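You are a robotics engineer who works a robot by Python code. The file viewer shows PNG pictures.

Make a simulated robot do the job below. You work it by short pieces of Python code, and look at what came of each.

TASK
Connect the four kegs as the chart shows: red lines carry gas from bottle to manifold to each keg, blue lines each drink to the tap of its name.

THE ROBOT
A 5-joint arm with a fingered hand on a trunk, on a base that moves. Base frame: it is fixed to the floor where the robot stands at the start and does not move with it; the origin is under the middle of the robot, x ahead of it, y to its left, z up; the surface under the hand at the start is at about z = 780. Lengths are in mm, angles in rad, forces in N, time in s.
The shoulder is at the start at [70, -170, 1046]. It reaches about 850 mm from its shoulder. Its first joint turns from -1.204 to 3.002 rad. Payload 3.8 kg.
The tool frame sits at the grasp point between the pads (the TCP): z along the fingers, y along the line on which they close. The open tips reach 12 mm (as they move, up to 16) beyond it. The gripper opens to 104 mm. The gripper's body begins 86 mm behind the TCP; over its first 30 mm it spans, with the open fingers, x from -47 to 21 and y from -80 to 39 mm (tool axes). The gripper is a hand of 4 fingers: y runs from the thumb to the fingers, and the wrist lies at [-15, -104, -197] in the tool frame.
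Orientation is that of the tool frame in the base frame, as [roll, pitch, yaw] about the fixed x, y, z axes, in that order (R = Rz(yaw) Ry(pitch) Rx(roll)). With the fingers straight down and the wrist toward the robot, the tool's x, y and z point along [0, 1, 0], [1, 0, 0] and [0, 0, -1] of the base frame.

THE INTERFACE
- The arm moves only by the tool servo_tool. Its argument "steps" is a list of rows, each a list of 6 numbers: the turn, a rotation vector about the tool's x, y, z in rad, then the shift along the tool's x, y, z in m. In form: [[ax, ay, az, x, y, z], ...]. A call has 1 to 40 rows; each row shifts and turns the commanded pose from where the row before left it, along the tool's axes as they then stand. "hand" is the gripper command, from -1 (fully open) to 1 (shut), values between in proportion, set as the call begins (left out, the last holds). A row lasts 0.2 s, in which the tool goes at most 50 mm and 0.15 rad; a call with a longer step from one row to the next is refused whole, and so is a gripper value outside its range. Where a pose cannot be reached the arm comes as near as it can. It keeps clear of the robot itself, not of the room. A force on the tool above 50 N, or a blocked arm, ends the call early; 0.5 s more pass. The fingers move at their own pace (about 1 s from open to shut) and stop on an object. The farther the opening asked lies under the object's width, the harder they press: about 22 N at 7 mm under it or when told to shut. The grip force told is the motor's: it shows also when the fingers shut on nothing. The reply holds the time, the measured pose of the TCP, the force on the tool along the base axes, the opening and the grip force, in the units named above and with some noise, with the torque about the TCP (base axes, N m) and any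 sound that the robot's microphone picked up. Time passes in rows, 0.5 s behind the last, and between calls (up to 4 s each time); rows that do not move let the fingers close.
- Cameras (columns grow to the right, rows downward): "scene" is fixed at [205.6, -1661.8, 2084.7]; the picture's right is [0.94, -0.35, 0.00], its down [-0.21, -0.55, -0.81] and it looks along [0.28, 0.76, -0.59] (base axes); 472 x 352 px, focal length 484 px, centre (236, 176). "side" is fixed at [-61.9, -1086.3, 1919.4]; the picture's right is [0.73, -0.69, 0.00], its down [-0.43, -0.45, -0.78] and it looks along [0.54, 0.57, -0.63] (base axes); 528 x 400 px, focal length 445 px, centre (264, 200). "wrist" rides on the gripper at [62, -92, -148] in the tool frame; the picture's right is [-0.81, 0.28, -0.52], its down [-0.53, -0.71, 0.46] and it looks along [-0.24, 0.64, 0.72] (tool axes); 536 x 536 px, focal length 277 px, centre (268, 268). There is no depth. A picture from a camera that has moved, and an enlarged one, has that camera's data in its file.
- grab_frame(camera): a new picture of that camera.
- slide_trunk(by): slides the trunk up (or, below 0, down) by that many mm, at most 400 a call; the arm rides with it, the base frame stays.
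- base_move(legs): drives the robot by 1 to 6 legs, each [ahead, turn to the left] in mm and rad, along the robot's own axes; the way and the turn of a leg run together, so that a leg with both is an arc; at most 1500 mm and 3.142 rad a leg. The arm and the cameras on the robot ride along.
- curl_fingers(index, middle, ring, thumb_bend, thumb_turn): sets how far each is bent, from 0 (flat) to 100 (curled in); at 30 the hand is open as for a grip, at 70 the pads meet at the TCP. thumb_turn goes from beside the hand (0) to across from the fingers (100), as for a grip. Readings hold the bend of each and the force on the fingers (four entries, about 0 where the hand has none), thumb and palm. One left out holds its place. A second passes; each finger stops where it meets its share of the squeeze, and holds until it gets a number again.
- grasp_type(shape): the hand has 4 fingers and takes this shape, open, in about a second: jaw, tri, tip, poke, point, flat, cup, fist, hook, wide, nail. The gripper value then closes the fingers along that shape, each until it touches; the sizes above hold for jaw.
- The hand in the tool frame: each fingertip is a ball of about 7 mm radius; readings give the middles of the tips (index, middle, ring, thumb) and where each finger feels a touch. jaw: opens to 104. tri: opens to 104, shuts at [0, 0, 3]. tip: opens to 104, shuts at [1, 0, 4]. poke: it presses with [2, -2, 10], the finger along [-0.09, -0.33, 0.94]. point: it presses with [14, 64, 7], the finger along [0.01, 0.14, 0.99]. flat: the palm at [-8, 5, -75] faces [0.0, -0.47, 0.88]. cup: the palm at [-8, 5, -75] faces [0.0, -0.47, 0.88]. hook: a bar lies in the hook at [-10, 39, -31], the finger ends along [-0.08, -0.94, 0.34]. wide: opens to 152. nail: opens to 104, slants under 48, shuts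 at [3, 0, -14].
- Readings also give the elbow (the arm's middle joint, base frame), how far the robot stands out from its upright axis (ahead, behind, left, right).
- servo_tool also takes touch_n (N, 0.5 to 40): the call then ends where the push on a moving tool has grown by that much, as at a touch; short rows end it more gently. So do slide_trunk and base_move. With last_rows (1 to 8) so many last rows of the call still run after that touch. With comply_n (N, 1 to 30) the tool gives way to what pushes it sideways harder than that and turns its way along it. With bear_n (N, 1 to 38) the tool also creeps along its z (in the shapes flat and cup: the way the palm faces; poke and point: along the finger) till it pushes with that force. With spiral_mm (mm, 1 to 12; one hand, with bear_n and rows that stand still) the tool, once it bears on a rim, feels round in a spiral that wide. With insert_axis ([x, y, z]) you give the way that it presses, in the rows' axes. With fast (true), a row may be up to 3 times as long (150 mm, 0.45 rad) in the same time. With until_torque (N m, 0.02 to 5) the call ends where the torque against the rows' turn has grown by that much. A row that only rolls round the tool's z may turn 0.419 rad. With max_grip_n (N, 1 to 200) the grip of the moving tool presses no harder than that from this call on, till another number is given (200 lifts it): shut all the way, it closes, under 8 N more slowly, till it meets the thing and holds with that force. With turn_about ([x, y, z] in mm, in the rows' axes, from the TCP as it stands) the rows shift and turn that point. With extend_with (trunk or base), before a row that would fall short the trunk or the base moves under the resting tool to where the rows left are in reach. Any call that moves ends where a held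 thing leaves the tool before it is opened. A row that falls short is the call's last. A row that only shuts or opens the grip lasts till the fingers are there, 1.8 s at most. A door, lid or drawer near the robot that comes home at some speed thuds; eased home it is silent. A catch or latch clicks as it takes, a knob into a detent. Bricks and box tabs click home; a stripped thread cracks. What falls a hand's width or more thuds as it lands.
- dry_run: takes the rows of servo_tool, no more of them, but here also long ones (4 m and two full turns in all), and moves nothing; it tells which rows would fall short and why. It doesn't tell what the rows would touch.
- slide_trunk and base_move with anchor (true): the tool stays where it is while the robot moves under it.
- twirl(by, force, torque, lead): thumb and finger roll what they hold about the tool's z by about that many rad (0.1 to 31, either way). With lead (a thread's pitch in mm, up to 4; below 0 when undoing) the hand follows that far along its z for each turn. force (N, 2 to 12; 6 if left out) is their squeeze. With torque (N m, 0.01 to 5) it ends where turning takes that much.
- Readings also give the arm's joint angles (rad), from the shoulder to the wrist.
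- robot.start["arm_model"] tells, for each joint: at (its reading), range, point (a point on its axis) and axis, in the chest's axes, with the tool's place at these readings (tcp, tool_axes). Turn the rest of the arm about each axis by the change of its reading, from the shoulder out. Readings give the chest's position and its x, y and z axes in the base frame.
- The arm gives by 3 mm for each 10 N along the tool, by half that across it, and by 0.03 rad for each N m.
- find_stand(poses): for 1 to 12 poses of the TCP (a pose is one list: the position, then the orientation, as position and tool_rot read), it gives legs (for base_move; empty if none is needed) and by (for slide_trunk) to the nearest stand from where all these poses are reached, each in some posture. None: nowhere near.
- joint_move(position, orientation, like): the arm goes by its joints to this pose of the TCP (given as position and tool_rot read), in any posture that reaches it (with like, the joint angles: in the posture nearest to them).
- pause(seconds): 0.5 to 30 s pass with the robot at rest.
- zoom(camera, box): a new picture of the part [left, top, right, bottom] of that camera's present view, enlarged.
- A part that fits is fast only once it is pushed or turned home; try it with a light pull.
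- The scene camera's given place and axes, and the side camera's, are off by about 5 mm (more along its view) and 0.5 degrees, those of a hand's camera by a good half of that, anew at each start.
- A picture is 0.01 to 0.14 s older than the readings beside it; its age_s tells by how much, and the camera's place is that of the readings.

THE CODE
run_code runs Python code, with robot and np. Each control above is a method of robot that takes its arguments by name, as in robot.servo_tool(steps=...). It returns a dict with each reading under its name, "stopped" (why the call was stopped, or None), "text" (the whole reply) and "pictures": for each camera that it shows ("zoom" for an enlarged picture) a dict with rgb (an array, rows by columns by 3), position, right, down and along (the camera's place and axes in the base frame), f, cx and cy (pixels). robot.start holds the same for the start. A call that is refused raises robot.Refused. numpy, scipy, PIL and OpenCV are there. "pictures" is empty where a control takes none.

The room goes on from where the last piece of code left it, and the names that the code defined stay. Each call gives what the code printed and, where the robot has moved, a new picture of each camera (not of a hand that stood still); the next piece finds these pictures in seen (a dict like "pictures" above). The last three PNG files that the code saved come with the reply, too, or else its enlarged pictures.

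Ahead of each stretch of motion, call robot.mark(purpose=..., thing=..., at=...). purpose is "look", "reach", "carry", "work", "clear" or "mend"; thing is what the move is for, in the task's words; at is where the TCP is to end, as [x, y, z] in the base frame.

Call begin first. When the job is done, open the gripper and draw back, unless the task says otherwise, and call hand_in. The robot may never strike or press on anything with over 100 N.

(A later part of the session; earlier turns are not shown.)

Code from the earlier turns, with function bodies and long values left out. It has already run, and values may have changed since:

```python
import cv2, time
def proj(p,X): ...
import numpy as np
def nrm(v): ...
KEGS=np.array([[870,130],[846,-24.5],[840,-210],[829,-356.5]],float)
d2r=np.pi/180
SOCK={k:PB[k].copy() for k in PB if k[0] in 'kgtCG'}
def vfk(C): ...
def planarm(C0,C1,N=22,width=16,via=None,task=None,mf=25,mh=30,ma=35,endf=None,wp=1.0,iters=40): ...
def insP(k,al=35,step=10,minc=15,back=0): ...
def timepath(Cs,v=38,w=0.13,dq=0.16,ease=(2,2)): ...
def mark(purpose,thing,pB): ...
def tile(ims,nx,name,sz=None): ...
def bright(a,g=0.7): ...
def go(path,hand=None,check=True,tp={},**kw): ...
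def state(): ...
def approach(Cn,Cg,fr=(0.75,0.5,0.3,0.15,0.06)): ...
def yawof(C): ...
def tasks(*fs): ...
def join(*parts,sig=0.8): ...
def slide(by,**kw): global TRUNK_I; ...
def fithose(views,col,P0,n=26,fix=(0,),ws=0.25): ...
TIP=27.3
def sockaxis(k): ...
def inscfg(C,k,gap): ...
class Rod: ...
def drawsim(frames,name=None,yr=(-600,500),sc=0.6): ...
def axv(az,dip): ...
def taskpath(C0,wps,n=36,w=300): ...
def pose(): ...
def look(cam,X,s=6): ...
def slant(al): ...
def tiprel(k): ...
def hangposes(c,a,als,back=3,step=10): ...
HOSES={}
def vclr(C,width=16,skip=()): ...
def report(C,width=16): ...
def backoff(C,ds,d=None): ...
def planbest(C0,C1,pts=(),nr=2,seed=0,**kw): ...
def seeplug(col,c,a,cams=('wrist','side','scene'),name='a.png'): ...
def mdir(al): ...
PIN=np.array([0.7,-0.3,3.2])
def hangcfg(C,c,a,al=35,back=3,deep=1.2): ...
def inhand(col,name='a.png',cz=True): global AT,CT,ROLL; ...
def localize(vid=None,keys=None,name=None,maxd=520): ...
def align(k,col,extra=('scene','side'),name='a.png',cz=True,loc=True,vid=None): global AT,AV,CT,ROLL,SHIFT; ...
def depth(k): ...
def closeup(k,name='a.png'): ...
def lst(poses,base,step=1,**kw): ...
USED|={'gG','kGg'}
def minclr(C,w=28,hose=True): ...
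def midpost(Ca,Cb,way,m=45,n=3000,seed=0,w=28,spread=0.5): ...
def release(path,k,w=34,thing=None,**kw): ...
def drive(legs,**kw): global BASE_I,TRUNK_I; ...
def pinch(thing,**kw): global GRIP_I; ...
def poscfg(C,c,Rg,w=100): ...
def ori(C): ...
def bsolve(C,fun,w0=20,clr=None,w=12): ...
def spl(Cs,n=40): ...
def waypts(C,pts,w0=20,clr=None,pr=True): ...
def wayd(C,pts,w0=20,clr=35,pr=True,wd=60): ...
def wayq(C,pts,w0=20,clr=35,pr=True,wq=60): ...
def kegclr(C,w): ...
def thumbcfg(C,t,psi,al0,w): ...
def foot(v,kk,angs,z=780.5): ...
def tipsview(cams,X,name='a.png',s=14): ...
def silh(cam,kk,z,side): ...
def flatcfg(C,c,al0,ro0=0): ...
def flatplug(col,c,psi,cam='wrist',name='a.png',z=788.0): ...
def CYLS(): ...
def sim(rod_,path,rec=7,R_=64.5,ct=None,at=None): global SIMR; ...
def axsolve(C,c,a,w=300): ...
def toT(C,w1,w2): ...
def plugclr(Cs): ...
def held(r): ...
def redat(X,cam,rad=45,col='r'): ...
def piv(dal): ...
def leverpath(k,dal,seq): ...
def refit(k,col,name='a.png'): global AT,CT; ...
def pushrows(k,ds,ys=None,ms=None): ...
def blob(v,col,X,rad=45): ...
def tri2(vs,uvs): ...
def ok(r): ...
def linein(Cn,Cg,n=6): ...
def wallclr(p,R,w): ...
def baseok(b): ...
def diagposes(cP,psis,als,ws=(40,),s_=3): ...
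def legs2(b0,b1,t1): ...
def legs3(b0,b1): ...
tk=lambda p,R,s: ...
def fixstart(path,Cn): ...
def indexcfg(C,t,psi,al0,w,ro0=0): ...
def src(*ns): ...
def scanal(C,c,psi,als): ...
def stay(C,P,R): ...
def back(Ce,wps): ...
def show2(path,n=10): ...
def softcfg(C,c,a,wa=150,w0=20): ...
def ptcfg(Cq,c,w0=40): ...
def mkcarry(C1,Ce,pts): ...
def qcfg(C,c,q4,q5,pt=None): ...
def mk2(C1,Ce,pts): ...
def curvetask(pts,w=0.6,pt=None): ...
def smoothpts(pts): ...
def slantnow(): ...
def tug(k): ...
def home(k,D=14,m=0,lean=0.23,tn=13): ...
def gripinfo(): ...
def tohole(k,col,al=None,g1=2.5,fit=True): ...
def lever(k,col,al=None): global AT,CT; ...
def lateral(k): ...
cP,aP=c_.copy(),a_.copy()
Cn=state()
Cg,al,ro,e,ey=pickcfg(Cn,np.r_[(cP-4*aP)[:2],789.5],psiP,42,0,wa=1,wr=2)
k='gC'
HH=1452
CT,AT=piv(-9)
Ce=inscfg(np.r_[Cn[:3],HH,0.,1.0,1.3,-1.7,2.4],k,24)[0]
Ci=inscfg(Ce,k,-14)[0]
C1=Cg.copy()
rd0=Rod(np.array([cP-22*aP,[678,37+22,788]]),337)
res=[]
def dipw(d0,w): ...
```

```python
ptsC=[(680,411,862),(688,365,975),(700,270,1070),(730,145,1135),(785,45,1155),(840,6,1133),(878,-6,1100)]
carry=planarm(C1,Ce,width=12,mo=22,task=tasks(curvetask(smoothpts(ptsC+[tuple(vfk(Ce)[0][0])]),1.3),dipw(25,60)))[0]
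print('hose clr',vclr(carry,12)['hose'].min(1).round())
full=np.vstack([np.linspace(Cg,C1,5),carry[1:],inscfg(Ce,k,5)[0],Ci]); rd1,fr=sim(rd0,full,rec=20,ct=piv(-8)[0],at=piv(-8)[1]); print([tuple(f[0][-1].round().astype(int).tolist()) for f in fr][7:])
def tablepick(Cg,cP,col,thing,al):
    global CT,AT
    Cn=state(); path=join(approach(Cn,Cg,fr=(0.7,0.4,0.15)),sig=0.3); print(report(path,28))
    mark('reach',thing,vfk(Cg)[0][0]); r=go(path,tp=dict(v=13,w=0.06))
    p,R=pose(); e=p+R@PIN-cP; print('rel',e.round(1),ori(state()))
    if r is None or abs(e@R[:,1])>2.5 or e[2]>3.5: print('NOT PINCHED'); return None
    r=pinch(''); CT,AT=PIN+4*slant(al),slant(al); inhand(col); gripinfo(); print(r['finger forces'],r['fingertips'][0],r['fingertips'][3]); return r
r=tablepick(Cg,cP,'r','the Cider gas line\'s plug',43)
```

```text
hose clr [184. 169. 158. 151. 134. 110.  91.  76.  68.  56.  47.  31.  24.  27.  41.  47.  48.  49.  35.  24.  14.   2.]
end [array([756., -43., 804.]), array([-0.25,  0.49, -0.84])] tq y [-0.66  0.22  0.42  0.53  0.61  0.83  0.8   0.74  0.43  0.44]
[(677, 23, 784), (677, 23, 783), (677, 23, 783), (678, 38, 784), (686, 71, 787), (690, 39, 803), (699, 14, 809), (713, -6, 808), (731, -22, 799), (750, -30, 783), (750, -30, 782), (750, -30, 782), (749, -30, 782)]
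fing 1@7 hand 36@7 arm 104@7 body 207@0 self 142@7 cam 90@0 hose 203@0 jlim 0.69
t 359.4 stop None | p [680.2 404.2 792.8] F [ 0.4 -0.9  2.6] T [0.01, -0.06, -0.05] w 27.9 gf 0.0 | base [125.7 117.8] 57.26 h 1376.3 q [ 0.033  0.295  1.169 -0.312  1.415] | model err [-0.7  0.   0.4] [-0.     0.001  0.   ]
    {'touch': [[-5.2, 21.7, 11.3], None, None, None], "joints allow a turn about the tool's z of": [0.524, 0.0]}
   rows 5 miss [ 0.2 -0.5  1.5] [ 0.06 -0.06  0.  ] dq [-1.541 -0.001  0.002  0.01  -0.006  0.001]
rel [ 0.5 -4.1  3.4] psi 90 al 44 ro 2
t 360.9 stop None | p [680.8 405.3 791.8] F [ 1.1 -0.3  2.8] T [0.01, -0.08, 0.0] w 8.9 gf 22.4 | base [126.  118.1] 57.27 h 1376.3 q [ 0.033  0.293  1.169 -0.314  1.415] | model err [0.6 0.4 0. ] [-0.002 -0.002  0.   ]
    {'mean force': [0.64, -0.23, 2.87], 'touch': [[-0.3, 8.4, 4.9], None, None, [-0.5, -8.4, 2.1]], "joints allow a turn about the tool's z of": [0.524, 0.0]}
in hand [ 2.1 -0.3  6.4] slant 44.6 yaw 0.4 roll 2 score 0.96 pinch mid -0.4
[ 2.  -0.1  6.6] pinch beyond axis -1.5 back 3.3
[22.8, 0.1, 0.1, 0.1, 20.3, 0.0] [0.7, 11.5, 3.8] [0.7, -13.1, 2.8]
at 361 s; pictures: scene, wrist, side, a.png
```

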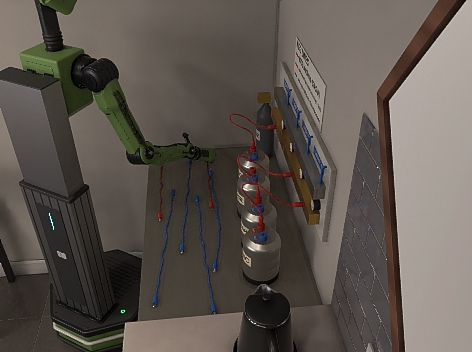

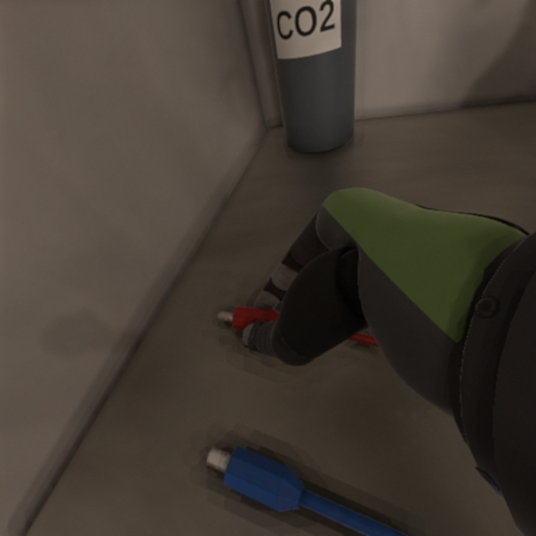

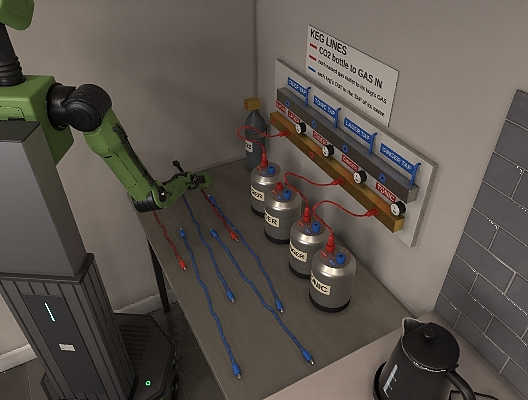

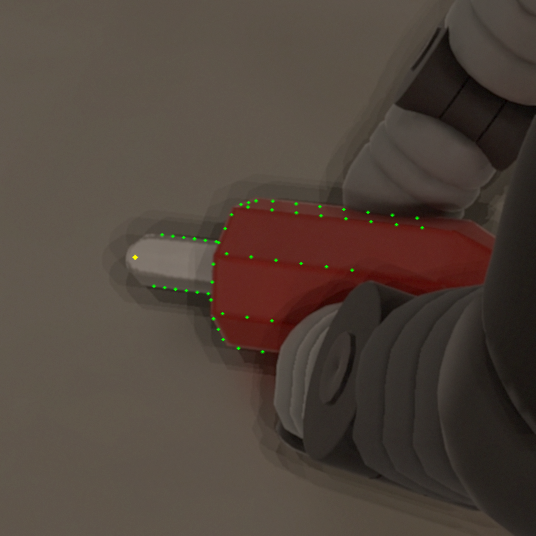

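```python
mark('carry','the Cider gas line\'s plug to the CIDER gas outlet',vfk(carry[-1])[0][0])
r=slide(HH-state()[3])
if r['grip_width']>5:
    inhand('r',name='a0.png'); ct=gripinfo()
    if (PIN-ct)@mdir(slantnow())>-3:
        path=fixstart(carry,state()); r=go(path,tp=dict(v=45,w=0.14,dq=0.145))
        if held(r): CT,AT=piv(-6); ps=align(k,'r',vid='gC0')
```

```text
t 362.4 stop None | p [681.2 404.2 864.3] F [-0.2 -0.7 -0.6] T [0.03, 0.03, 0.03] w 11.2 gf 9.8 | base [126.1 118.8] 57.26 h 1453.6 q [ 0.038  0.291  1.15  -0.302  1.412] | model err [ 0.8 -0.7 -1. ] [ 0.001 -0.001  0.   ]
    {'touch': [[0.9, 8.3, 4.1], None, None, [0.2, -7.9, 2.7]]}
in hand [ 2.2 -0.1  6.1] slant 44.8 yaw 1.9 roll 3 score 0.95 pinch mid -0.2
[2.1 0.1 6.4] pinch beyond axis -1.3 back 3.3
t 368.1 stop None | p [ 906.7  -16.8 1085.4] F [-0.   0.1 -0.1] T [-0.01, 0.0, -0.02] w 10.3 gf 10.0 | base [126.1 118.5] 57.26 h 1453.6 q [-0.005  1.007  1.271 -1.674  2.482] | model err [ 1.   0.2 -1.2] [-0.001 -0.001 -0.001]
    {'touch': [[0.9, 7.4, 4.8], None, None, [0.3, -8.2, 2.7]], "joints allow a turn about the tool's z of": [0.0, 0.0]}
   rows 24 miss [ 0.4 -0.5 -1.3] [-0.18  0.25 -0.16] dq [ 0.724  0.001 -0.001 -0.004 -0.001 -0.005]
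holes ['gC', 'tT', 'kCg', 'kCo'] tool shift [ 0.4 -1.4  1.2] rot [-0.0017 -0.0018  0.0017] res 0.8
hole: wrist [ 0.2 -0.2  0.4] 1.08 | wrist only tip [-23.3  -4.5  -0.1] score 0.95 | depth by 64 points: +0.2 profile 10 9 11 9 13 31 37 32 23 14 14 10 9
in hand [2.8 0.2 6.9] slant 34.1 yaw 1.9 mid -0.4 | tip - hole [-23.2  -4.7  -0.3] axis [ 0.999 -0.037  0.002]
at 369 s; pictures: scene, wrist, side, a0.png, a.png
```

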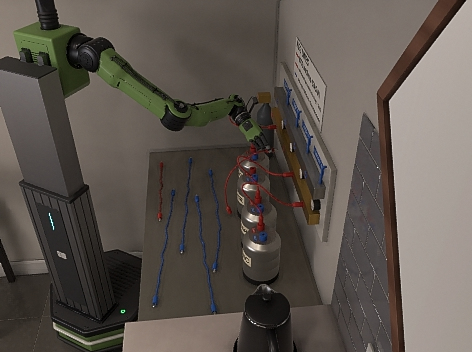

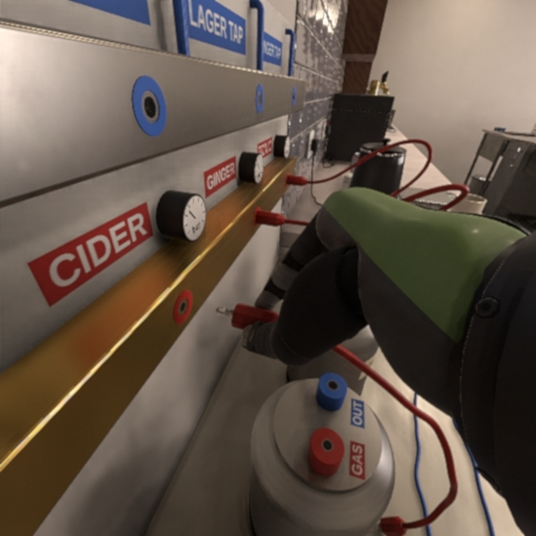

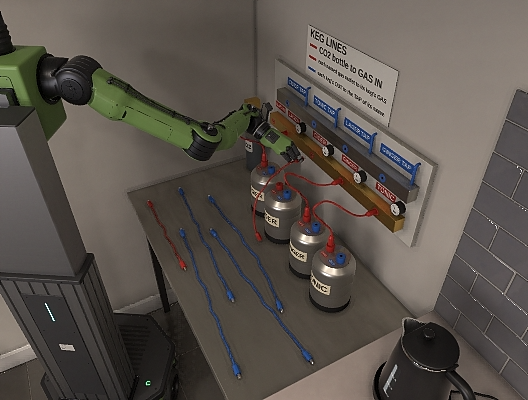

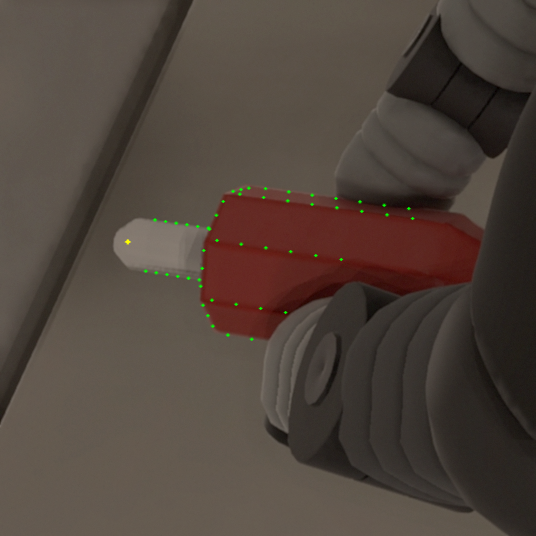

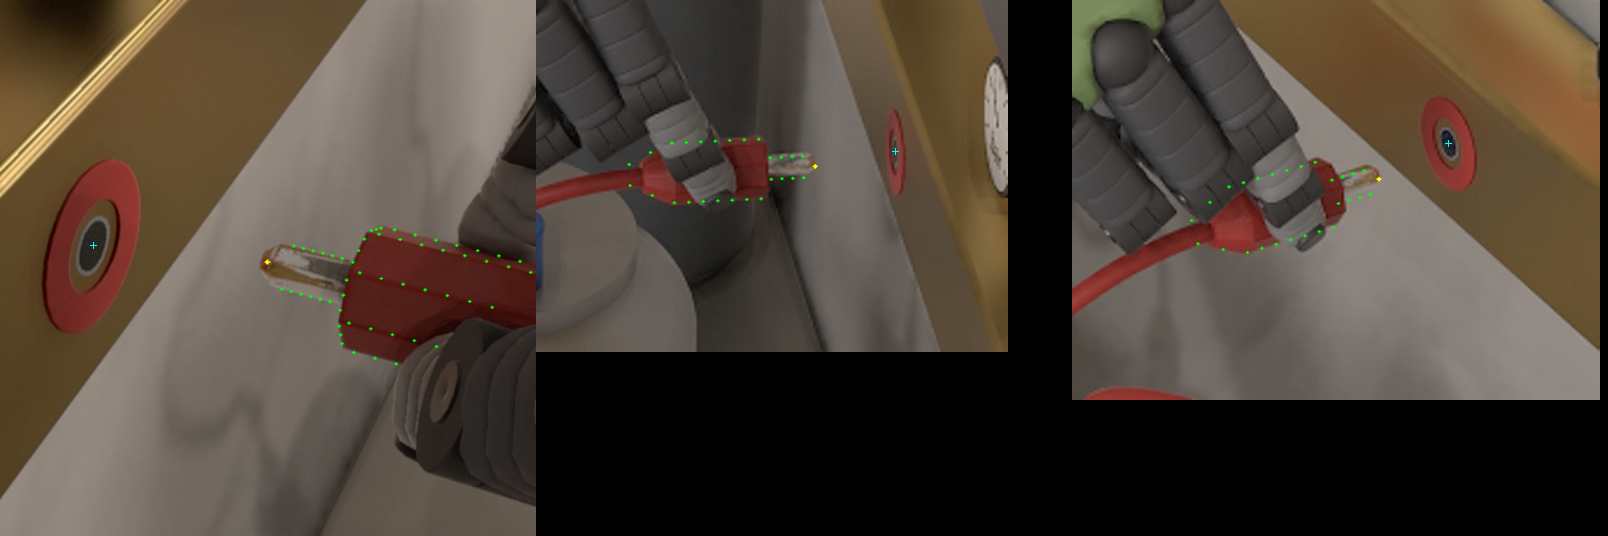

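```python
def plugin(k,col,al=None,fit=True,D=14):
    r=tohole(k,col,al,fit=fit)
    if not(held(r) and lateral(k)<3): print('STOP after tohole'); return r
    r=lever(k,col,al)
    ax=tiprel(k)[1]; a=sockaxis(k)
    if depth(k)>3.2 and ax@a>0.99:
        R=pose()[1]; m=np.cross(a,R[:,1]); off=(PIN-CT)@mdir(slantnow())
        mm=float(np.clip(20*(ax@m)-0.6*max(off,0),-3,2)); print('m shift %.1f'%mm)
        r=home(k,D,mm)
        if r.get('heard')=='snap': tug(k); USED.add(k)
    closeup(k); return r
r=plugin(k,'r',34)
```

```text
in hand [2.8 0.3 7.1] slant 33.7 yaw 1.5 score 0.96 tip - hole [-23.1  -4.6  -0.3] axis [ 1.    -0.029  0.006]
fing 28@5 hand 55@5 arm 117@5 body 208@0 self 233@1 cam 90@0 hose 0@4 jlim 0.33
t 370.5 stop None | p [ 926.4  -12.9 1088.4] F [0.2 0.1 0.8] T [0.03, -0.03, -0.01] w 10.4 gf 9.9 | base [126.  118.5] 57.26 h 1453.6 q [ 0.051  1.005  1.197 -1.587  2.449] | model err [0.2 0.2 0.9] [ 0.    -0.001  0.003]
    {'touch': [[1.6, 7.0, 4.6], None, None, [0.9, -8.8, 3.4]], "joints allow a turn about the tool's z of": [0.0, 0.0]}
in hand [2.8 0.4 7.3] slant 32.7 yaw 1.1 score 0.95 tip - hole [-2.8  0.6  2.2] axis [1.   0.01 0.03]
t 372.4 stop None | p [ 934.8  -13.7 1087.2] F [-3.3 -2.2  0.4] T [0.02, 0.02, -0.04] w 11.0 gf 19.1 | base [124.9 117.2] 57.25 h 1453.3 q [ 0.12   0.995  1.124 -1.564  2.389] | model err [0.6 0.9 0. ] [ 0.001 -0.001  0.   ]
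    {'touch': [[1.6, 8.1, 3.8], None, None, [-0.5, -8.0, 2.6]], "joints allow a turn about the tool's z of": [0.0, -0.175]}
in hand [3.4 0.6 5.4] slant 36.5 yaw 1.8 score 0.92 tip - hole [ 5.4 -0.4  1. ] axis [ 0.998 -0.027 -0.065]
depth 5.4 push 3.3 side(y) 2.2 side(m) 0.1 | moment about m -39 about y -11
m shift 1.4
t 375.1 stop None | p [ 946.8  -12.1 1087.2] F [-11.5  -5.4   1.5] T [0.0, 0.01, -0.13] w 10.0 gf 21.7 | base [123.  118.4] 57.24 h 1452.8 q [ 0.194  0.983  1.035 -1.508  2.36 ] | model err [ 1.2 -0.3  2.5] [ 0.001 -0.002  0.001]
    {'touch': [[0.4, 8.7, 4.2], None, None, [-1.0, -5.5, 2.4]], "joints allow a turn about the tool's z of": [0.0, -0.175], 'heard': 'snap'}
heard snap depth 18.2 push 11.5 side(y) 5.4 side(m) -0.6 | moment about m -7 about y 8
t 376.7 stop None | p [ 942.9  -13.3 1086.2] F [7.  0.3 1.8] T [-0.03, -0.02, 0.01] w 9.8 gf 22.1 | base [128.4 118.5] 57.3 h 1452.3 q [ 0.145  0.991  1.086 -1.532  2.381] | model err [-1.1 -0.3  1.8] [-0.001  0.001 -0.   ]
    {'touch': [[0.9, 7.6, 5.0], None, None, [2.1, -7.4, 2.6]], "joints allow a turn about the tool's z of": [0.0, 0.0]}
pull 7.0 depth 12.2 None
at 377 s; pictures: scene, wrist, side, a1.png, a2.png, a.png
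```

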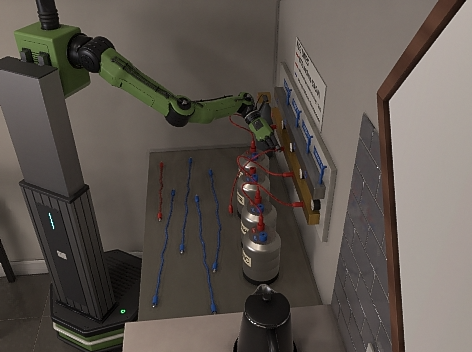

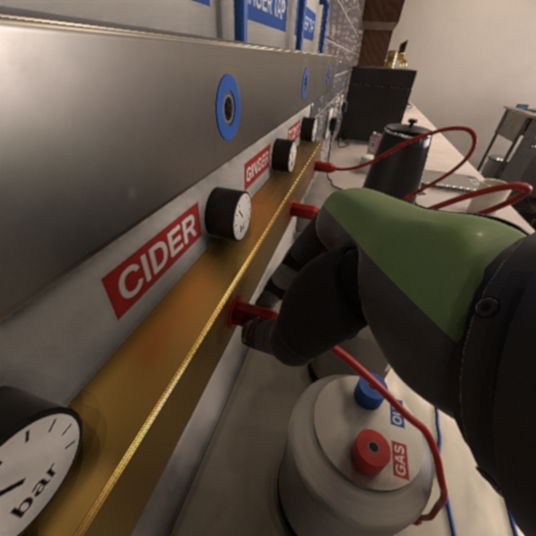

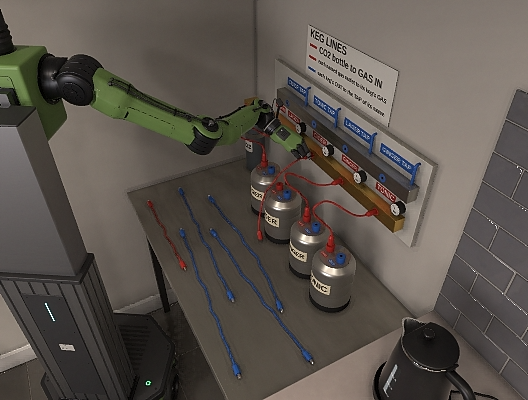

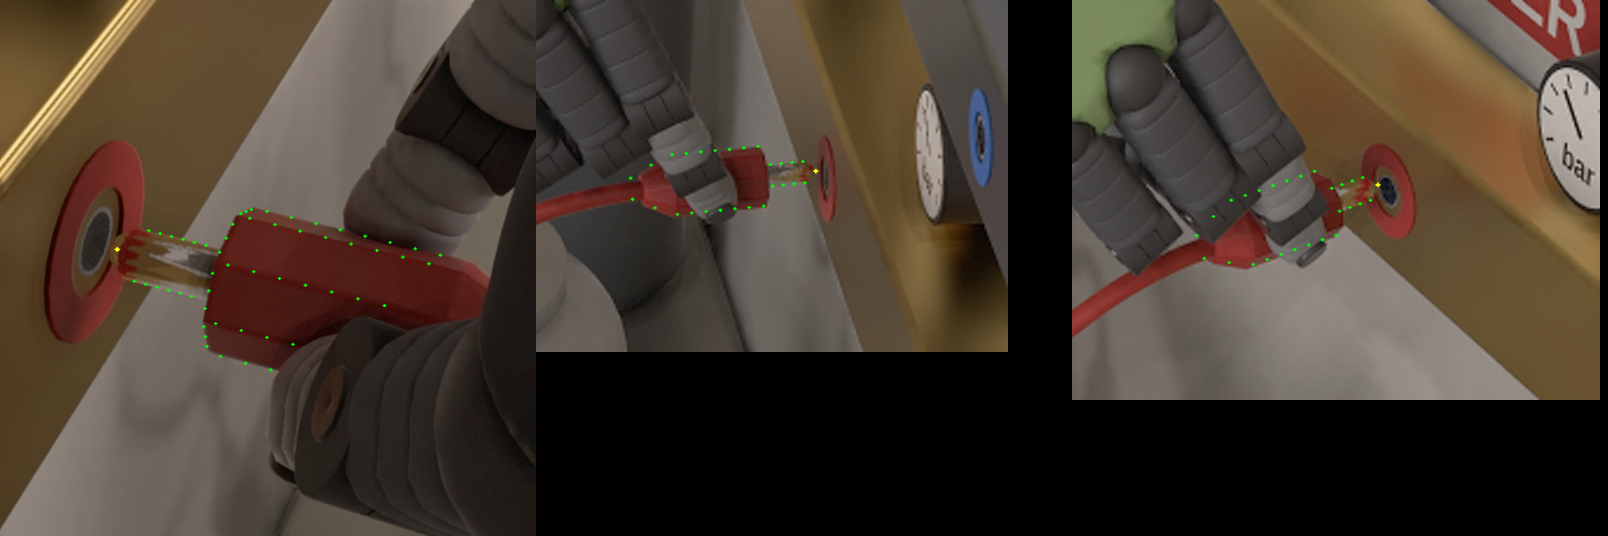

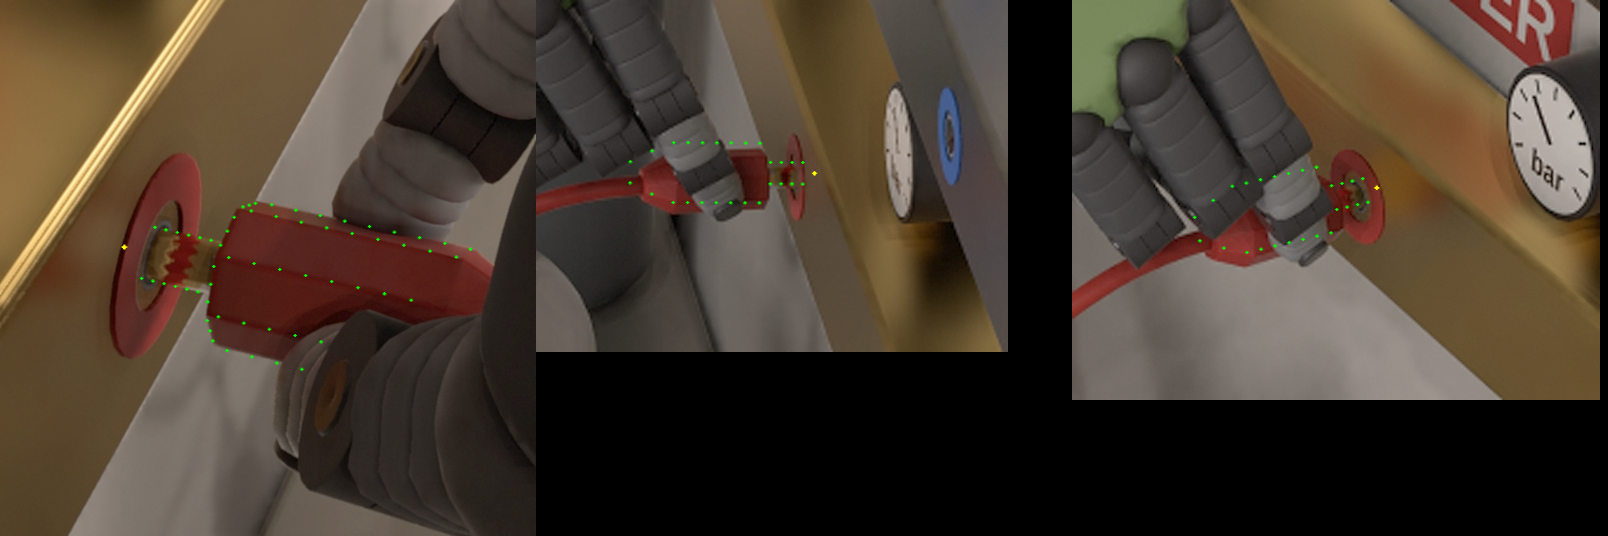

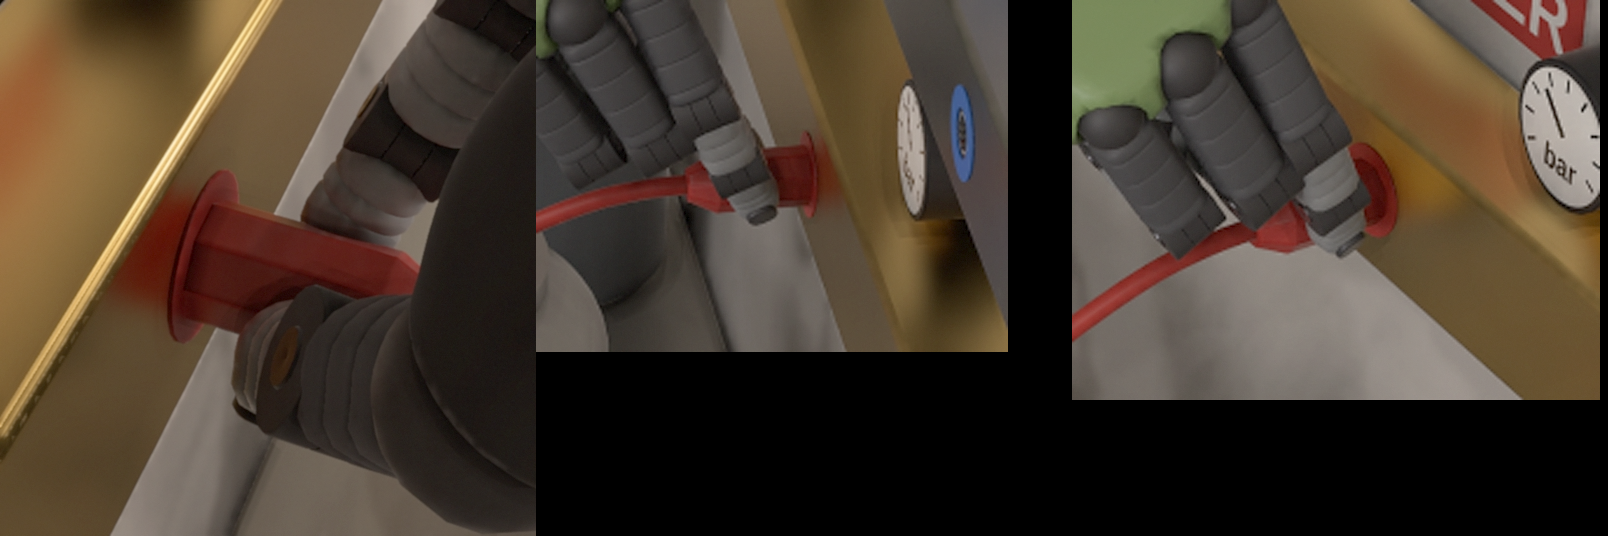

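```python
SHIFT=np.zeros(3); X=np.array([750,-25,808.])
vs=[look(cm,X,8) for cm in ('side','scene')]
c_=tri2(vs,[blob(v,'r',X,40) for v in vs]); print(c_)
cF,aF=seeplug('r',c_,nrm([-0.1,0,-0.9]),cams=('side','scene'),name='a0.png')
print('tip',cF+TIP*aF,'keg gap',np.hypot(*(cF[:2]-KEGS[1]))-65)
Hh=np.array([cF-22*aF,cF-70*aF,[768,-18,930],[778,-16,1000],[812,-16,1055],[870,-16,1080],[926,-16,1083.6]])
vs=[look(cm,np.array([820,-16,950.]),3.2) for cm in ('side','scene')]
Hf=fithose(vs,'r',Hh,n=22,fix=(0,-1)); Hf=Hf[0] if isinstance(Hf,tuple) else Hf; print(Hf[::3].round()); ims=[]
for v in vs:
    im=bright(v['rgb'])
    for u,w in proj(v,Hf): cv2.circle(im,(int(u),int(w)),1,(0,255,0),-1)
    ims.append(im)
tile(ims,2,'a1.png')
Cn=state(); lst(hangposes(cF,aF,(37,),back=4.5,step=5),Cn[:3],j1max=0.6)
```

```text
[755.34233774 -26.09510151 809.65694256]
plug at [755.4 -26.  808.2] axis [ 0.018 -0.269 -0.963] heading -86.2 dip 74.4 mask fit [755.1 -27.2 807.7]
tip [755.90481388 -33.30734429 781.9586068 ] keg gap 27.581640713486294
[[ 755.  -20.  829.]
 [ 761.  -13.  875.]
 [ 772.   -6.  921.]
 [ 785.   -7.  967.]
 [ 809.  -13. 1009.]
 [ 845.   -6. 1040.]
 [ 887.   -2. 1060.]
 [ 926.  -16. 1083.]]
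   (37, 5) 1453 [-0.41  0.68  0.75  0.46 -0.56] arm 132 hand 58 fing 18 hose 183
   (37, 10) 1422 [-0.56  0.78  0.93  0.43 -0.48] arm 125 hand 60 fing 17 hose 170
   (37, 15) 1395 [-0.66  0.87  1.03  0.45 -0.43] arm 110 hand 62 fing 15 hose 157
   (37, 20) 1374 [-0.74  0.95  1.07  0.51 -0.39] arm 95 hand 64 fing 14 hose 144
   (37, 25) 1355 [-0.8   1.02  1.09  0.58 -0.36] arm 80 hand 63 fing 12 hose 130
   (37, 30) 1338 [-0.85  1.09  1.09  0.66 -0.34] arm 65 hand 58 fing 11 hose 115
at 377 s; pictures: a0.png, a1.png
```

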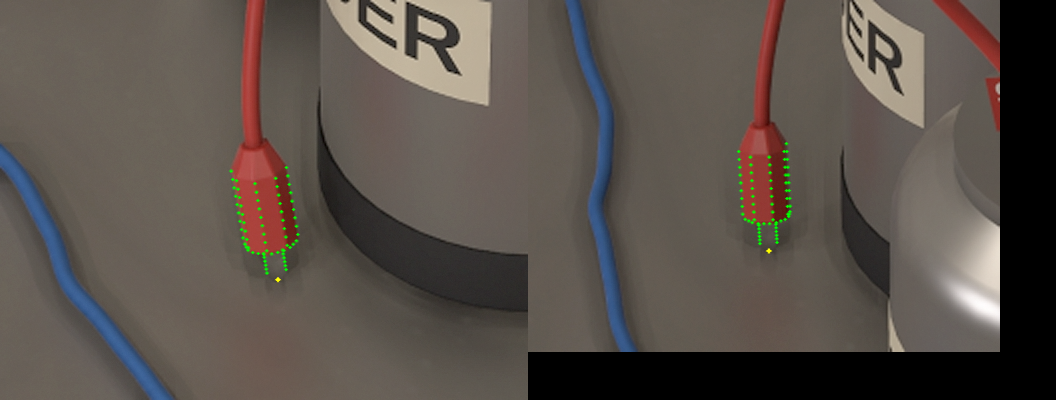

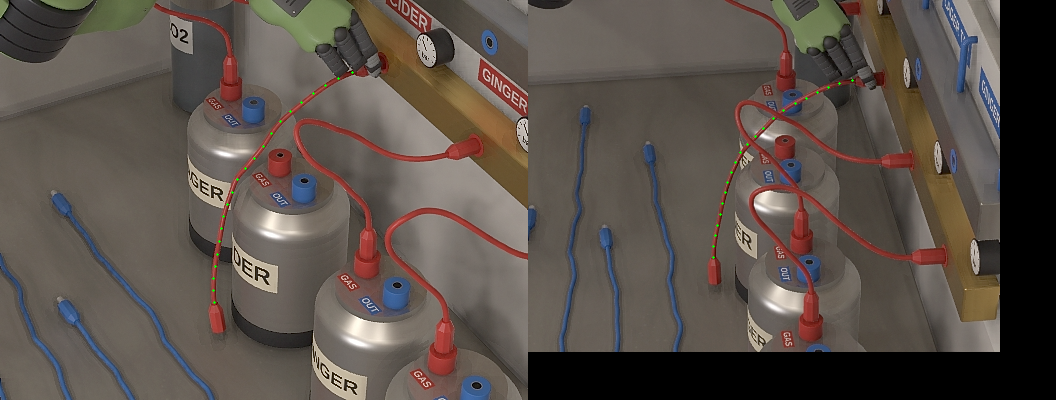

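```python
HOSES['R2']=Hf; k='kCg'
Cg,e=hangcfg(np.r_[Cn[:4],-0.41,0.68,0.75,0.46,-0.56],cF,aF,37,4.5,-0.8); print(Cg[4:].round(2),e,yawof(Cg),report(Cg,30))
Cpre=backoff(Cg,[20,40])[-1]; print(Cpre[4:].round(2),report(Cpre,30))
bo=backoff(Cn,[10,25,45]); print(bo[-1][4:].round(2),report(bo,32))
mid=planbest(bo[-1],Cpre,width=30,nr=2,mo=32,pts=[(700,20,1000)])
p1=join(Cn,bo,mid[1:]); print(report(p1[10:],30),len(timepath(p1,dq=0.14))); print(np.c_[vfk(p1)[0][::8].round(),vclr(p1,30)['hose'].min(1)[::8].round()])
HOSES.pop('R2'); ctk,atk=CT.copy(),AT.copy(); CT,AT=PIN+4*slant(37),slant(37)
wps=[(cF+[-8,2,70],nrm([0.05,-0.15,-1])),(np.array([748,-14,960.]),axv(0,92)),(np.array([780,-8,1031.]),axv(0,96)),(np.array([820,-3,1055.]),axv(0,94)),(SOCK[k]+[0,0,TIP+20],axv(0,90))]
upth=taskpath(Cg,wps); print(report(upth,12),plugclr(upth[4:])); show2(upth,8); print(report(inscfg(upth[-1],k,-14)[0],12))
```

```text
[-0.41  0.68  0.75  0.46 -0.56] 3.107963363173879e-06 5.23842109314814 fing 18@0 hand 58@0 arm 133@0 body 208@0 self 193@0 cam 90@0 hose 5@0 jlim 0.71
[-0.64  0.77  1.07  0.32 -0.43] fing 42@0 hand 89@0 arm 152@0 body 208@0 self 204@0 cam 90@0 hose 29@0 jlim 0.52
[ 0.08  1.03  1.28 -1.74  2.41] fing 18@0 hand 42@0 arm 104@0 body 208@0 self 234@0 cam 90@2 hose 12@0 jlim 0.27
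costs [26553, 26554, 26554, 26556]
fing 21@61 hand 65@77 arm 139@0 body 208@0 self 204@104 cam 90@0 hose 28@26 jlim 0.22 32
[[ 942.  -13. 1086.    9.]
 [ 913.   -4. 1123.   31.]
 [ 893.    4. 1128.   31.]
 [ 872.   14. 1123.   28.]
 [ 850.   24. 1107.   30.]
 [ 831.   31. 1083.   29.]
 [ 814.   36. 1053.   31.]
 [ 798.   38. 1022.   39.]
 [ 782.   38.  990.   39.]
 [ 766.   36.  957.   35.]
 [ 750.   29.  924.   32.]
 [ 736.   18.  893.   31.]
 [ 725.    4.  866.   30.]
 [ 720.   -9.  848.   30.]
 [ 720.  -19.  839.   29.]]
ik err 0.0 max joint step 0.05
fing 19@0 hand 58@0 arm 122@13 body 208@0 self 193@0 cam 90@0 hose -21@35 jlim 0.36 (np.float64(14.0), np.float64(136.0))
[755. -26. 809.] [ 0.02 -0.27 -0.96] [-0.41  0.68  0.75  0.46 -0.56] y [-0.09  0.96 -0.27] clr 19
[750. -25. 852.] [ 0.05 -0.2  -0.98] [-0.57  0.79  0.88  0.6  -0.49] y [-0.25  0.95 -0.2 ] clr 21
[746. -22. 896.] [ 0.04 -0.11 -0.99] [-0.68  0.9   0.91  0.8  -0.42] y [-0.41  0.9  -0.12] clr 22
[746. -16. 939.] [-0.01 -0.03 -1.  ] [-0.74  1.    0.89  1.01 -0.34] y [-0.54  0.84 -0.02] clr 21
[753. -12. 982.] [-0.06  0.01 -1.  ] [-0.77  1.1   0.85  1.19 -0.26] y [-0.63  0.77  0.05] clr 32
[ 773.   -9. 1023.] [-0.1   0.   -0.99] [-0.79  1.21  0.8   1.31 -0.18] y [-0.69  0.72  0.07] clr 5
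[ 810.   -4. 1054.] [-0.09 -0.   -1.  ] [-0.74  1.26  0.73  1.33 -0.11] y [-0.67  0.74  0.06] clr -0
[ 848.   -1. 1039.] [-0.  0. -1.] [-0.63  1.21  0.73  1.15 -0.11] y [-0.54  0.84  0.  ] clr -6
fing 29@0 hand 76@0 arm 128@0 body 208@0 self 246@0 cam 90@0 hose -19@0 jlim 0.56
at 377 s; pictures: none, as the robot has not moved
```

```python
for th in (50,45,40,35):
    bb=np.r_[Cn[:2],th*d2r]; print('=== heading',th, baseok(bb))
    lst(hangposes(cF,aF,(37,),back=4.5,step=8),bb,j1max=0.6); print('  post')
    lst([P_ for P_ in insP('kCg',39,6,10) if -40<=P_[0]<=30],bb,j1max=0.6)
```

```text
=== heading 50 True
   (37, 0) 1427 [-0.42  0.7   1.04  0.21 -0.57] arm 135 hand 56 fing 19 hose 197
   (37, 8) 1370 [-0.63  0.9   1.27  0.19 -0.41] arm 128 hand 59 fing 17 hose 176
   (37, 16) 1339 [-0.74  1.05  1.32  0.3  -0.33] arm 107 hand 62 fing 15 hose 155
   (37, 24) 1316 [-0.82  1.17  1.31  0.44 -0.29] arm 83 hand 64 fing 13 hose 134
  post
   6 1474 [-0.53  1.1   1.13  0.44 -0.02] arm 154 hand 78 fing 27 hose 32
   12 1454 [-0.57  1.17  1.11  0.56 -0.01] arm 145 hand 77 fing 27 hose 15
   18 1433 [-0.6   1.23  1.07  0.69 -0.  ] arm 137 hand 77 fing 27 hose -0
   24 1411 [-0.63  1.29  1.03  0.82 -0.  ] arm 130 hand 76 fing 27 hose -15
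   30 1386 [-0.65  1.35  0.98  0.96 -0.  ] arm 126 hand 75 fing 27 hose -32
=== heading 45 True
   (37, -8) 1465 [-0.19  0.55  0.82  0.22 -0.75] arm 129 hand 53 fing 18 hose 215
   (37, 0) 1357 [-0.54  0.86  1.4  -0.02 -0.46] arm 135 hand 56 fing 19 hose 197
   (37, 8) 1319 [-0.68  1.05  1.49  0.06 -0.32] arm 128 hand 59 fing 17 hose 176
   (37, 16) 1300 [-0.77  1.18  1.48  0.21 -0.26] arm 107 hand 62 fing 15 hose 155
   (37, 24) 1284 [-0.83  1.29  1.44  0.37 -0.23] arm 83 hand 64 fing 13 hose 135
  post
   -12 1466 [-0.42  1.03  1.39 -0.04  0.02] arm 161 hand 81 fing 27 hose 83
   -6 1450 [-0.48  1.11  1.38  0.07  0.05] arm 159 hand 80 fing 27 hose 67
   0 1437 [-0.52  1.18  1.36  0.2   0.07] arm 158 hand 79 fing 27 hose 51
   6 1423 [-0.56  1.24  1.32  0.33  0.07] arm 154 hand 78 fing 27 hose 34
   12 1408 [-0.58  1.3   1.27  0.47  0.08] arm 145 hand 77 fing 27 hose 17
   18 1390 [-0.61  1.35  1.22  0.61  0.07] arm 137 hand 77 fing 27 hose 1
   24 776 [-0.25  2.28  0.3   1.73  1.  ] arm 19 hand 76 fing 27 hose -21
   24 1370 [-0.62  1.41  1.17  0.75  0.07] arm 130 hand 76 fing 27 hose -15
   30 807 [-0.23  2.22  0.38  1.75  0.91] arm 44 hand 75 fing 27 hose -32
   30 1347 [-0.64  1.47  1.11  0.89  0.07] arm 126 hand 75 fing 27 hose -32
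=== heading 40 True
   (37, -8) 1345 [-0.43  0.76  1.49 -0.21 -0.55] arm 129 hand 53 fing 18 hose 215
   (37, 0) 1282 [-0.62  1.07  1.68 -0.19 -0.29] arm 135 hand 56 fing 19 hose 197
   (37, 8) 1268 [-0.71  1.22  1.66 -0.04 -0.21] arm 128 hand 59 fing 17 hose 177
   (37, 16) 1258 [-0.78  1.33  1.61  0.14 -0.18] arm 107 hand 62 fing 15 hose 156
   (37, 24) 1248 [-0.83  1.42  1.55  0.32 -0.16] arm 83 hand 64 fing 13 hose 136
  post
   -36 1302 [-0.7   1.77  1.9  -0.82  0.98] arm 167 hand 83 fing 27 hose 70
   -36 1410 [-0.19  0.91  1.67 -0.71 -0.01] arm 167 hand 83 fing 27 hose 70
   -30 1316 [-0.56  1.55  1.87 -0.68  0.67] arm 165 hand 84 fing 27 hose 76
   -30 1467 [-0.17  0.8   1.48 -0.46 -0.15] arm 165 hand 84 fing 27 hose 76
   -24 1343 [-0.5   1.39  1.79 -0.53  0.44] arm 164 hand 83 fing 27 hose 81
   -18 1363 [-0.49  1.32  1.71 -0.36  0.32] arm 162 hand 82 fing 27 hose 87
   -12 1373 [-0.5   1.31  1.65 -0.2   0.26] arm 161 hand 81 fing 27 hose 84
   -6 1375 [-0.52  1.33  1.59 -0.05  0.23] arm 159 hand 80 fing 27 hose 70
   0 1372 [-0.54  1.36  1.53  0.1   0.21] arm 158 hand 79 fing 27 hose 54
   6 1365 [-0.56  1.4   1.47  0.25  0.19] arm 154 hand 78 fing 27 hose 36
   12 1354 [-0.58  1.45  1.41  0.4   0.18] arm 145 hand 77 fing 27 hose 20
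   18 765 [-0.22  2.35  0.52  1.52  1.09] arm 22 hand 76 fing 27 hose -4
   18 1339 [-0.59  1.49  1.35  0.55  0.17] arm 137 hand 77 fing 27 hose 3
   24 799 [-0.19  2.28  0.61  1.53  0.99] arm 47 hand 76 fing 27 hose -21
   24 1319 [-0.59  1.54  1.29  0.7   0.16] arm 130 hand 76 fing 27 hose -15
   30 837 [-0.18  2.21  0.67  1.55  0.88] arm 69 hand 75 fing 27 hose -32
   30 1295 [-0.6   1.6   1.22  0.85  0.16] arm 126 hand 75 fing 27 hose -32
=== heading 35 True
   (37, -32) 1084 [-0.72  1.8   2.26 -1.2   0.69] arm 108 hand 46 fing 12 hose 202
   (37, -8) 1208 [-0.58  1.2   1.93 -0.5  -0.15] arm 129 hand 53 fing 18 hose 215
   (37, 0) 1212 [-0.66  1.31  1.87 -0.31 -0.1 ] arm 135 hand 56 fing 19 hose 199
   (37, 8) 1215 [-0.72  1.4   1.8  -0.11 -0.08] arm 128 hand 59 fing 17 hose 178
   (37, 16) 1214 [-0.76  1.49  1.72  0.09 -0.07] arm 107 hand 62 fing 15 hose 157
   (37, 24) 1208 [-0.8   1.57  1.64  0.28 -0.08] arm 83 hand 64 fing 13 hose 137
  post
   -36 1277 [-0.81  2.08  1.91 -0.8   1.26] arm 167 hand 83 fing 27 hose 70
   -36 1449 [-0.02  0.67  1.52 -0.63 -0.31] arm 167 hand 83 fing 27 hose 70
   -30 1264 [-0.67  1.92  1.92 -0.68  1.01] arm 165 hand 84 fing 27 hose 76
   -24 1268 [-0.59  1.78  1.89 -0.55  0.8 ] arm 164 hand 83 fing 27 hose 82
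   -18 1279 [-0.55  1.68  1.85 -0.41  0.64] arm 162 hand 82 fing 27 hose 87
   -12 1291 [-0.53  1.61  1.79 -0.26  0.52] arm 161 hand 81 fing 27 hose 84
   -6 1299 [-0.53  1.58  1.72 -0.11  0.44] arm 159 hand 80 fing 27 hose 70
   0 1301 [-0.53  1.58  1.66  0.05  0.38] arm 158 hand 79 fing 27 hose 55
   6 1297 [-0.54  1.6   1.59  0.21  0.34] arm 154 hand 78 fing 27 hose 39
   12 772 [-0.19  2.4   0.75  1.3   1.15] arm 40 hand 77 fing 27 hose 12
   12 1288 [-0.54  1.62  1.52  0.36  0.32] arm 145 hand 77 fing 27 hose 21
   18 812 [-0.16  2.32  0.85  1.29  1.04] arm 68 hand 76 fing 27 hose -3
   18 1272 [-0.54  1.66  1.46  0.52  0.3 ] arm 137 hand 76 fing 27 hose 3
   24 855 [-0.16  2.25  0.92  1.3   0.92] arm 85 hand 76 fing 27 hose -19
   24 1250 [-0.53  1.71  1.38  0.68  0.29] arm 130 hand 76 fing 27 hose -15
   30 904 [-0.19  2.16  0.97  1.32  0.8 ] arm 116 hand 75 fing 27 hose -32
   30 1219 [-0.52  1.76  1.31  0.85  0.29] arm 126 hand 75 fing 27 hose -32
at 377 s; pictures: none, as the robot has not moved
```

```python
CT,AT=ctk,atk; HOSES['R2']=Hf
bN=np.r_[Cn[:2],45.5*d2r]; HN=Cn[3]
Cg,e=hangcfg(np.r_[bN,HN,-0.25,0.6,0.9,0.2,-0.7],cF,aF,37,4.5,-0.8); print(Cg[4:].round(2),e,yawof(Cg),report(Cg,30))
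Cpre=backoff(Cg,[20,40])[-1]; print(Cpre[4:].round(2),report(Cpre,30))
way=[np.r_[Cn[:2],t*d2r,Cn[3]] for t in (57.3,53,49,45.5)]
qm=midpost(bo[-1],Cpre,way,m=48,w=32)
Ca=np.r_[Cn[:4],qm]; Cb=np.r_[bN,HN,qm]; print(vfk(np.array([Ca,Cb]))[0].round())
p1=join(Cn,bo,planbest(bo[-1],Ca,width=32,nr=1,mo=32)[1:]); print(report(p1[10:],32),len(timepath(p1,dq=0.14)))
p2=planarm(Cb,Cpre,width=30)[0]; print(report(p2,30),len(timepath(p2,dq=0.14)))
print(np.c_[vfk(p1)[0][::8].round(),vclr(p1,32)['hose'].min(1)[::8].round()],vfk(p2)[0][::4].round())
```

```text
[-0.24  0.58  0.91  0.18 -0.71] 1.6672277094818518e-05 -7.595380204797119 fing 18@0 hand 54@0 arm 131@0 body 219@0 self 182@0 cam 90@0 hose 5@0 jlim 0.87
[-0.41  0.63  1.2   0.03 -0.63] fing 40@0 hand 80@0 arm 161@0 body 219@0 self 185@0 cam 90@0 hose 29@0 jlim 0.74
mid cost 4.67 [-0.46  0.68  1.51 -0.53  0.38]
[[701. 118. 858.]
 [689.   1. 858.]]
costs [16465, 16465]
fing 23@58 hand 59@67 arm 140@0 body 208@0 self 193@76 cam 90@0 hose 28@14 jlim 0.16 25
fing 40@21 hand 71@0 arm 161@21 body 219@0 self 185@21 cam 90@21 hose 29@21 jlim 0.69 11
[[ 942.  -13. 1086.    9.]
 [ 911.   -5. 1123.   31.]
 [ 886.    2. 1129.   31.]
 [ 860.   12. 1121.   28.]
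 [ 833.   25. 1099.   30.]
 [ 811.   37. 1067.   31.]
 [ 791.   49. 1032.   42.]
 [ 773.   62.  996.   36.]
 [ 755.   76.  959.   62.]
 [ 736.   91.  922.   87.]
 [ 717.  106.  884.  106.]] [[689.   1. 858.]
 [696.  -2. 852.]
 [702.  -4. 847.]
 [709.  -7. 843.]
 [714. -10. 839.]
 [719. -13. 837.]]
at 377 s; pictures: none, as the robot has not moved
```

```python
r=release(p1,'gC',w=31,dq=0.14)
if ok(r):
    mark('reach','the free plug of the Cider gas line',vfk(Cg)[0][0])
    r=drive([[0,bN[2]-state()[2]]])
    if ok(r):
        Cn=state(); Cg,e=hangcfg(np.r_[Cn[:4],Cg[4:]],cF,aF,37,4.5,-0.8); Cpre=backoff(Cg,[15,32])[-1]
        p2=planarm(Cn,Cpre,width=30)[0]; print(report(p2,30),report(Cg,30))
        r=go(p2,tp=dict(dq=0.14))
        x0,sh0=localize('hC0'); cF2,aF2=seeplug('r',cF,aF)
```

```text
t 384.2 stop None | p [701.1 118.7 856.8] F [-0.5 -0.3 -0.3] T [-0.02, -0.01, 0.0] w 31.9 gf 0.0 | base [126.  118.1] 57.26 h 1452.5 q [-0.457  0.682  1.515 -0.534  0.379] | model err [1.4 0.1 0.3] [-0.002  0.    -0.001]
    {"joints allow a turn about the tool's z of": [0.0, 0.0]}
   rows 25 dq [-0.983  0.001 -0.002  0.002 -0.    -0.003]
t 385.5 stop None | p [687.4  -0.7 857.4] F [-0.8 -0.4 -0.3] T [-0.02, 0.02, 0.0] w 31.9 gf 0.1 | base [126.4 118.6] 45.34 h 1452.5 q [-0.459  0.684  1.515 -0.534  0.38 ] | model err [-0.4  0.   0.8] [ 0.001 -0.002 -0.002]
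fing 35@21 hand 72@0 arm 155@21 body 219@0 self 184@21 cam 90@21 hose 24@21 jlim 0.69 fing 18@0 hand 54@0 arm 131@0 body 219@0 self 182@0 cam 90@0 hose 5@0 jlim 0.88
t 387.8 stop None | p [725.9 -15.5 832.6] F [-0.  -0.3  0. ] T [-0.03, -0.01, -0.03] w 31.9 gf 0.0 | base [126.  118.1] 45.39 h 1452.5 q [-0.384  0.616  1.154  0.054 -0.649] | model err [ 0.7 -0.3  0.8] [ 0.    -0.    -0.001]
    {"joints allow a turn about the tool's z of": [0.0, 0.0]}
   rows 10 miss [-0.9 -0.3  0.5] [0.07 0.03 0.21] dq [-0.608 -0.006  0.001  0.006  0.002  0.001]
holes [] tool shift [0. 0. 0.] rot [0. 0. 0.] res None
plug at [756.2 -25.  806. ] axis [ 0.005 -0.259 -0.966] heading -88.8 dip 75.0 mask fit [756.1 -25.6 805.5]
at 388 s; pictures: scene, wrist, side, a.png
```

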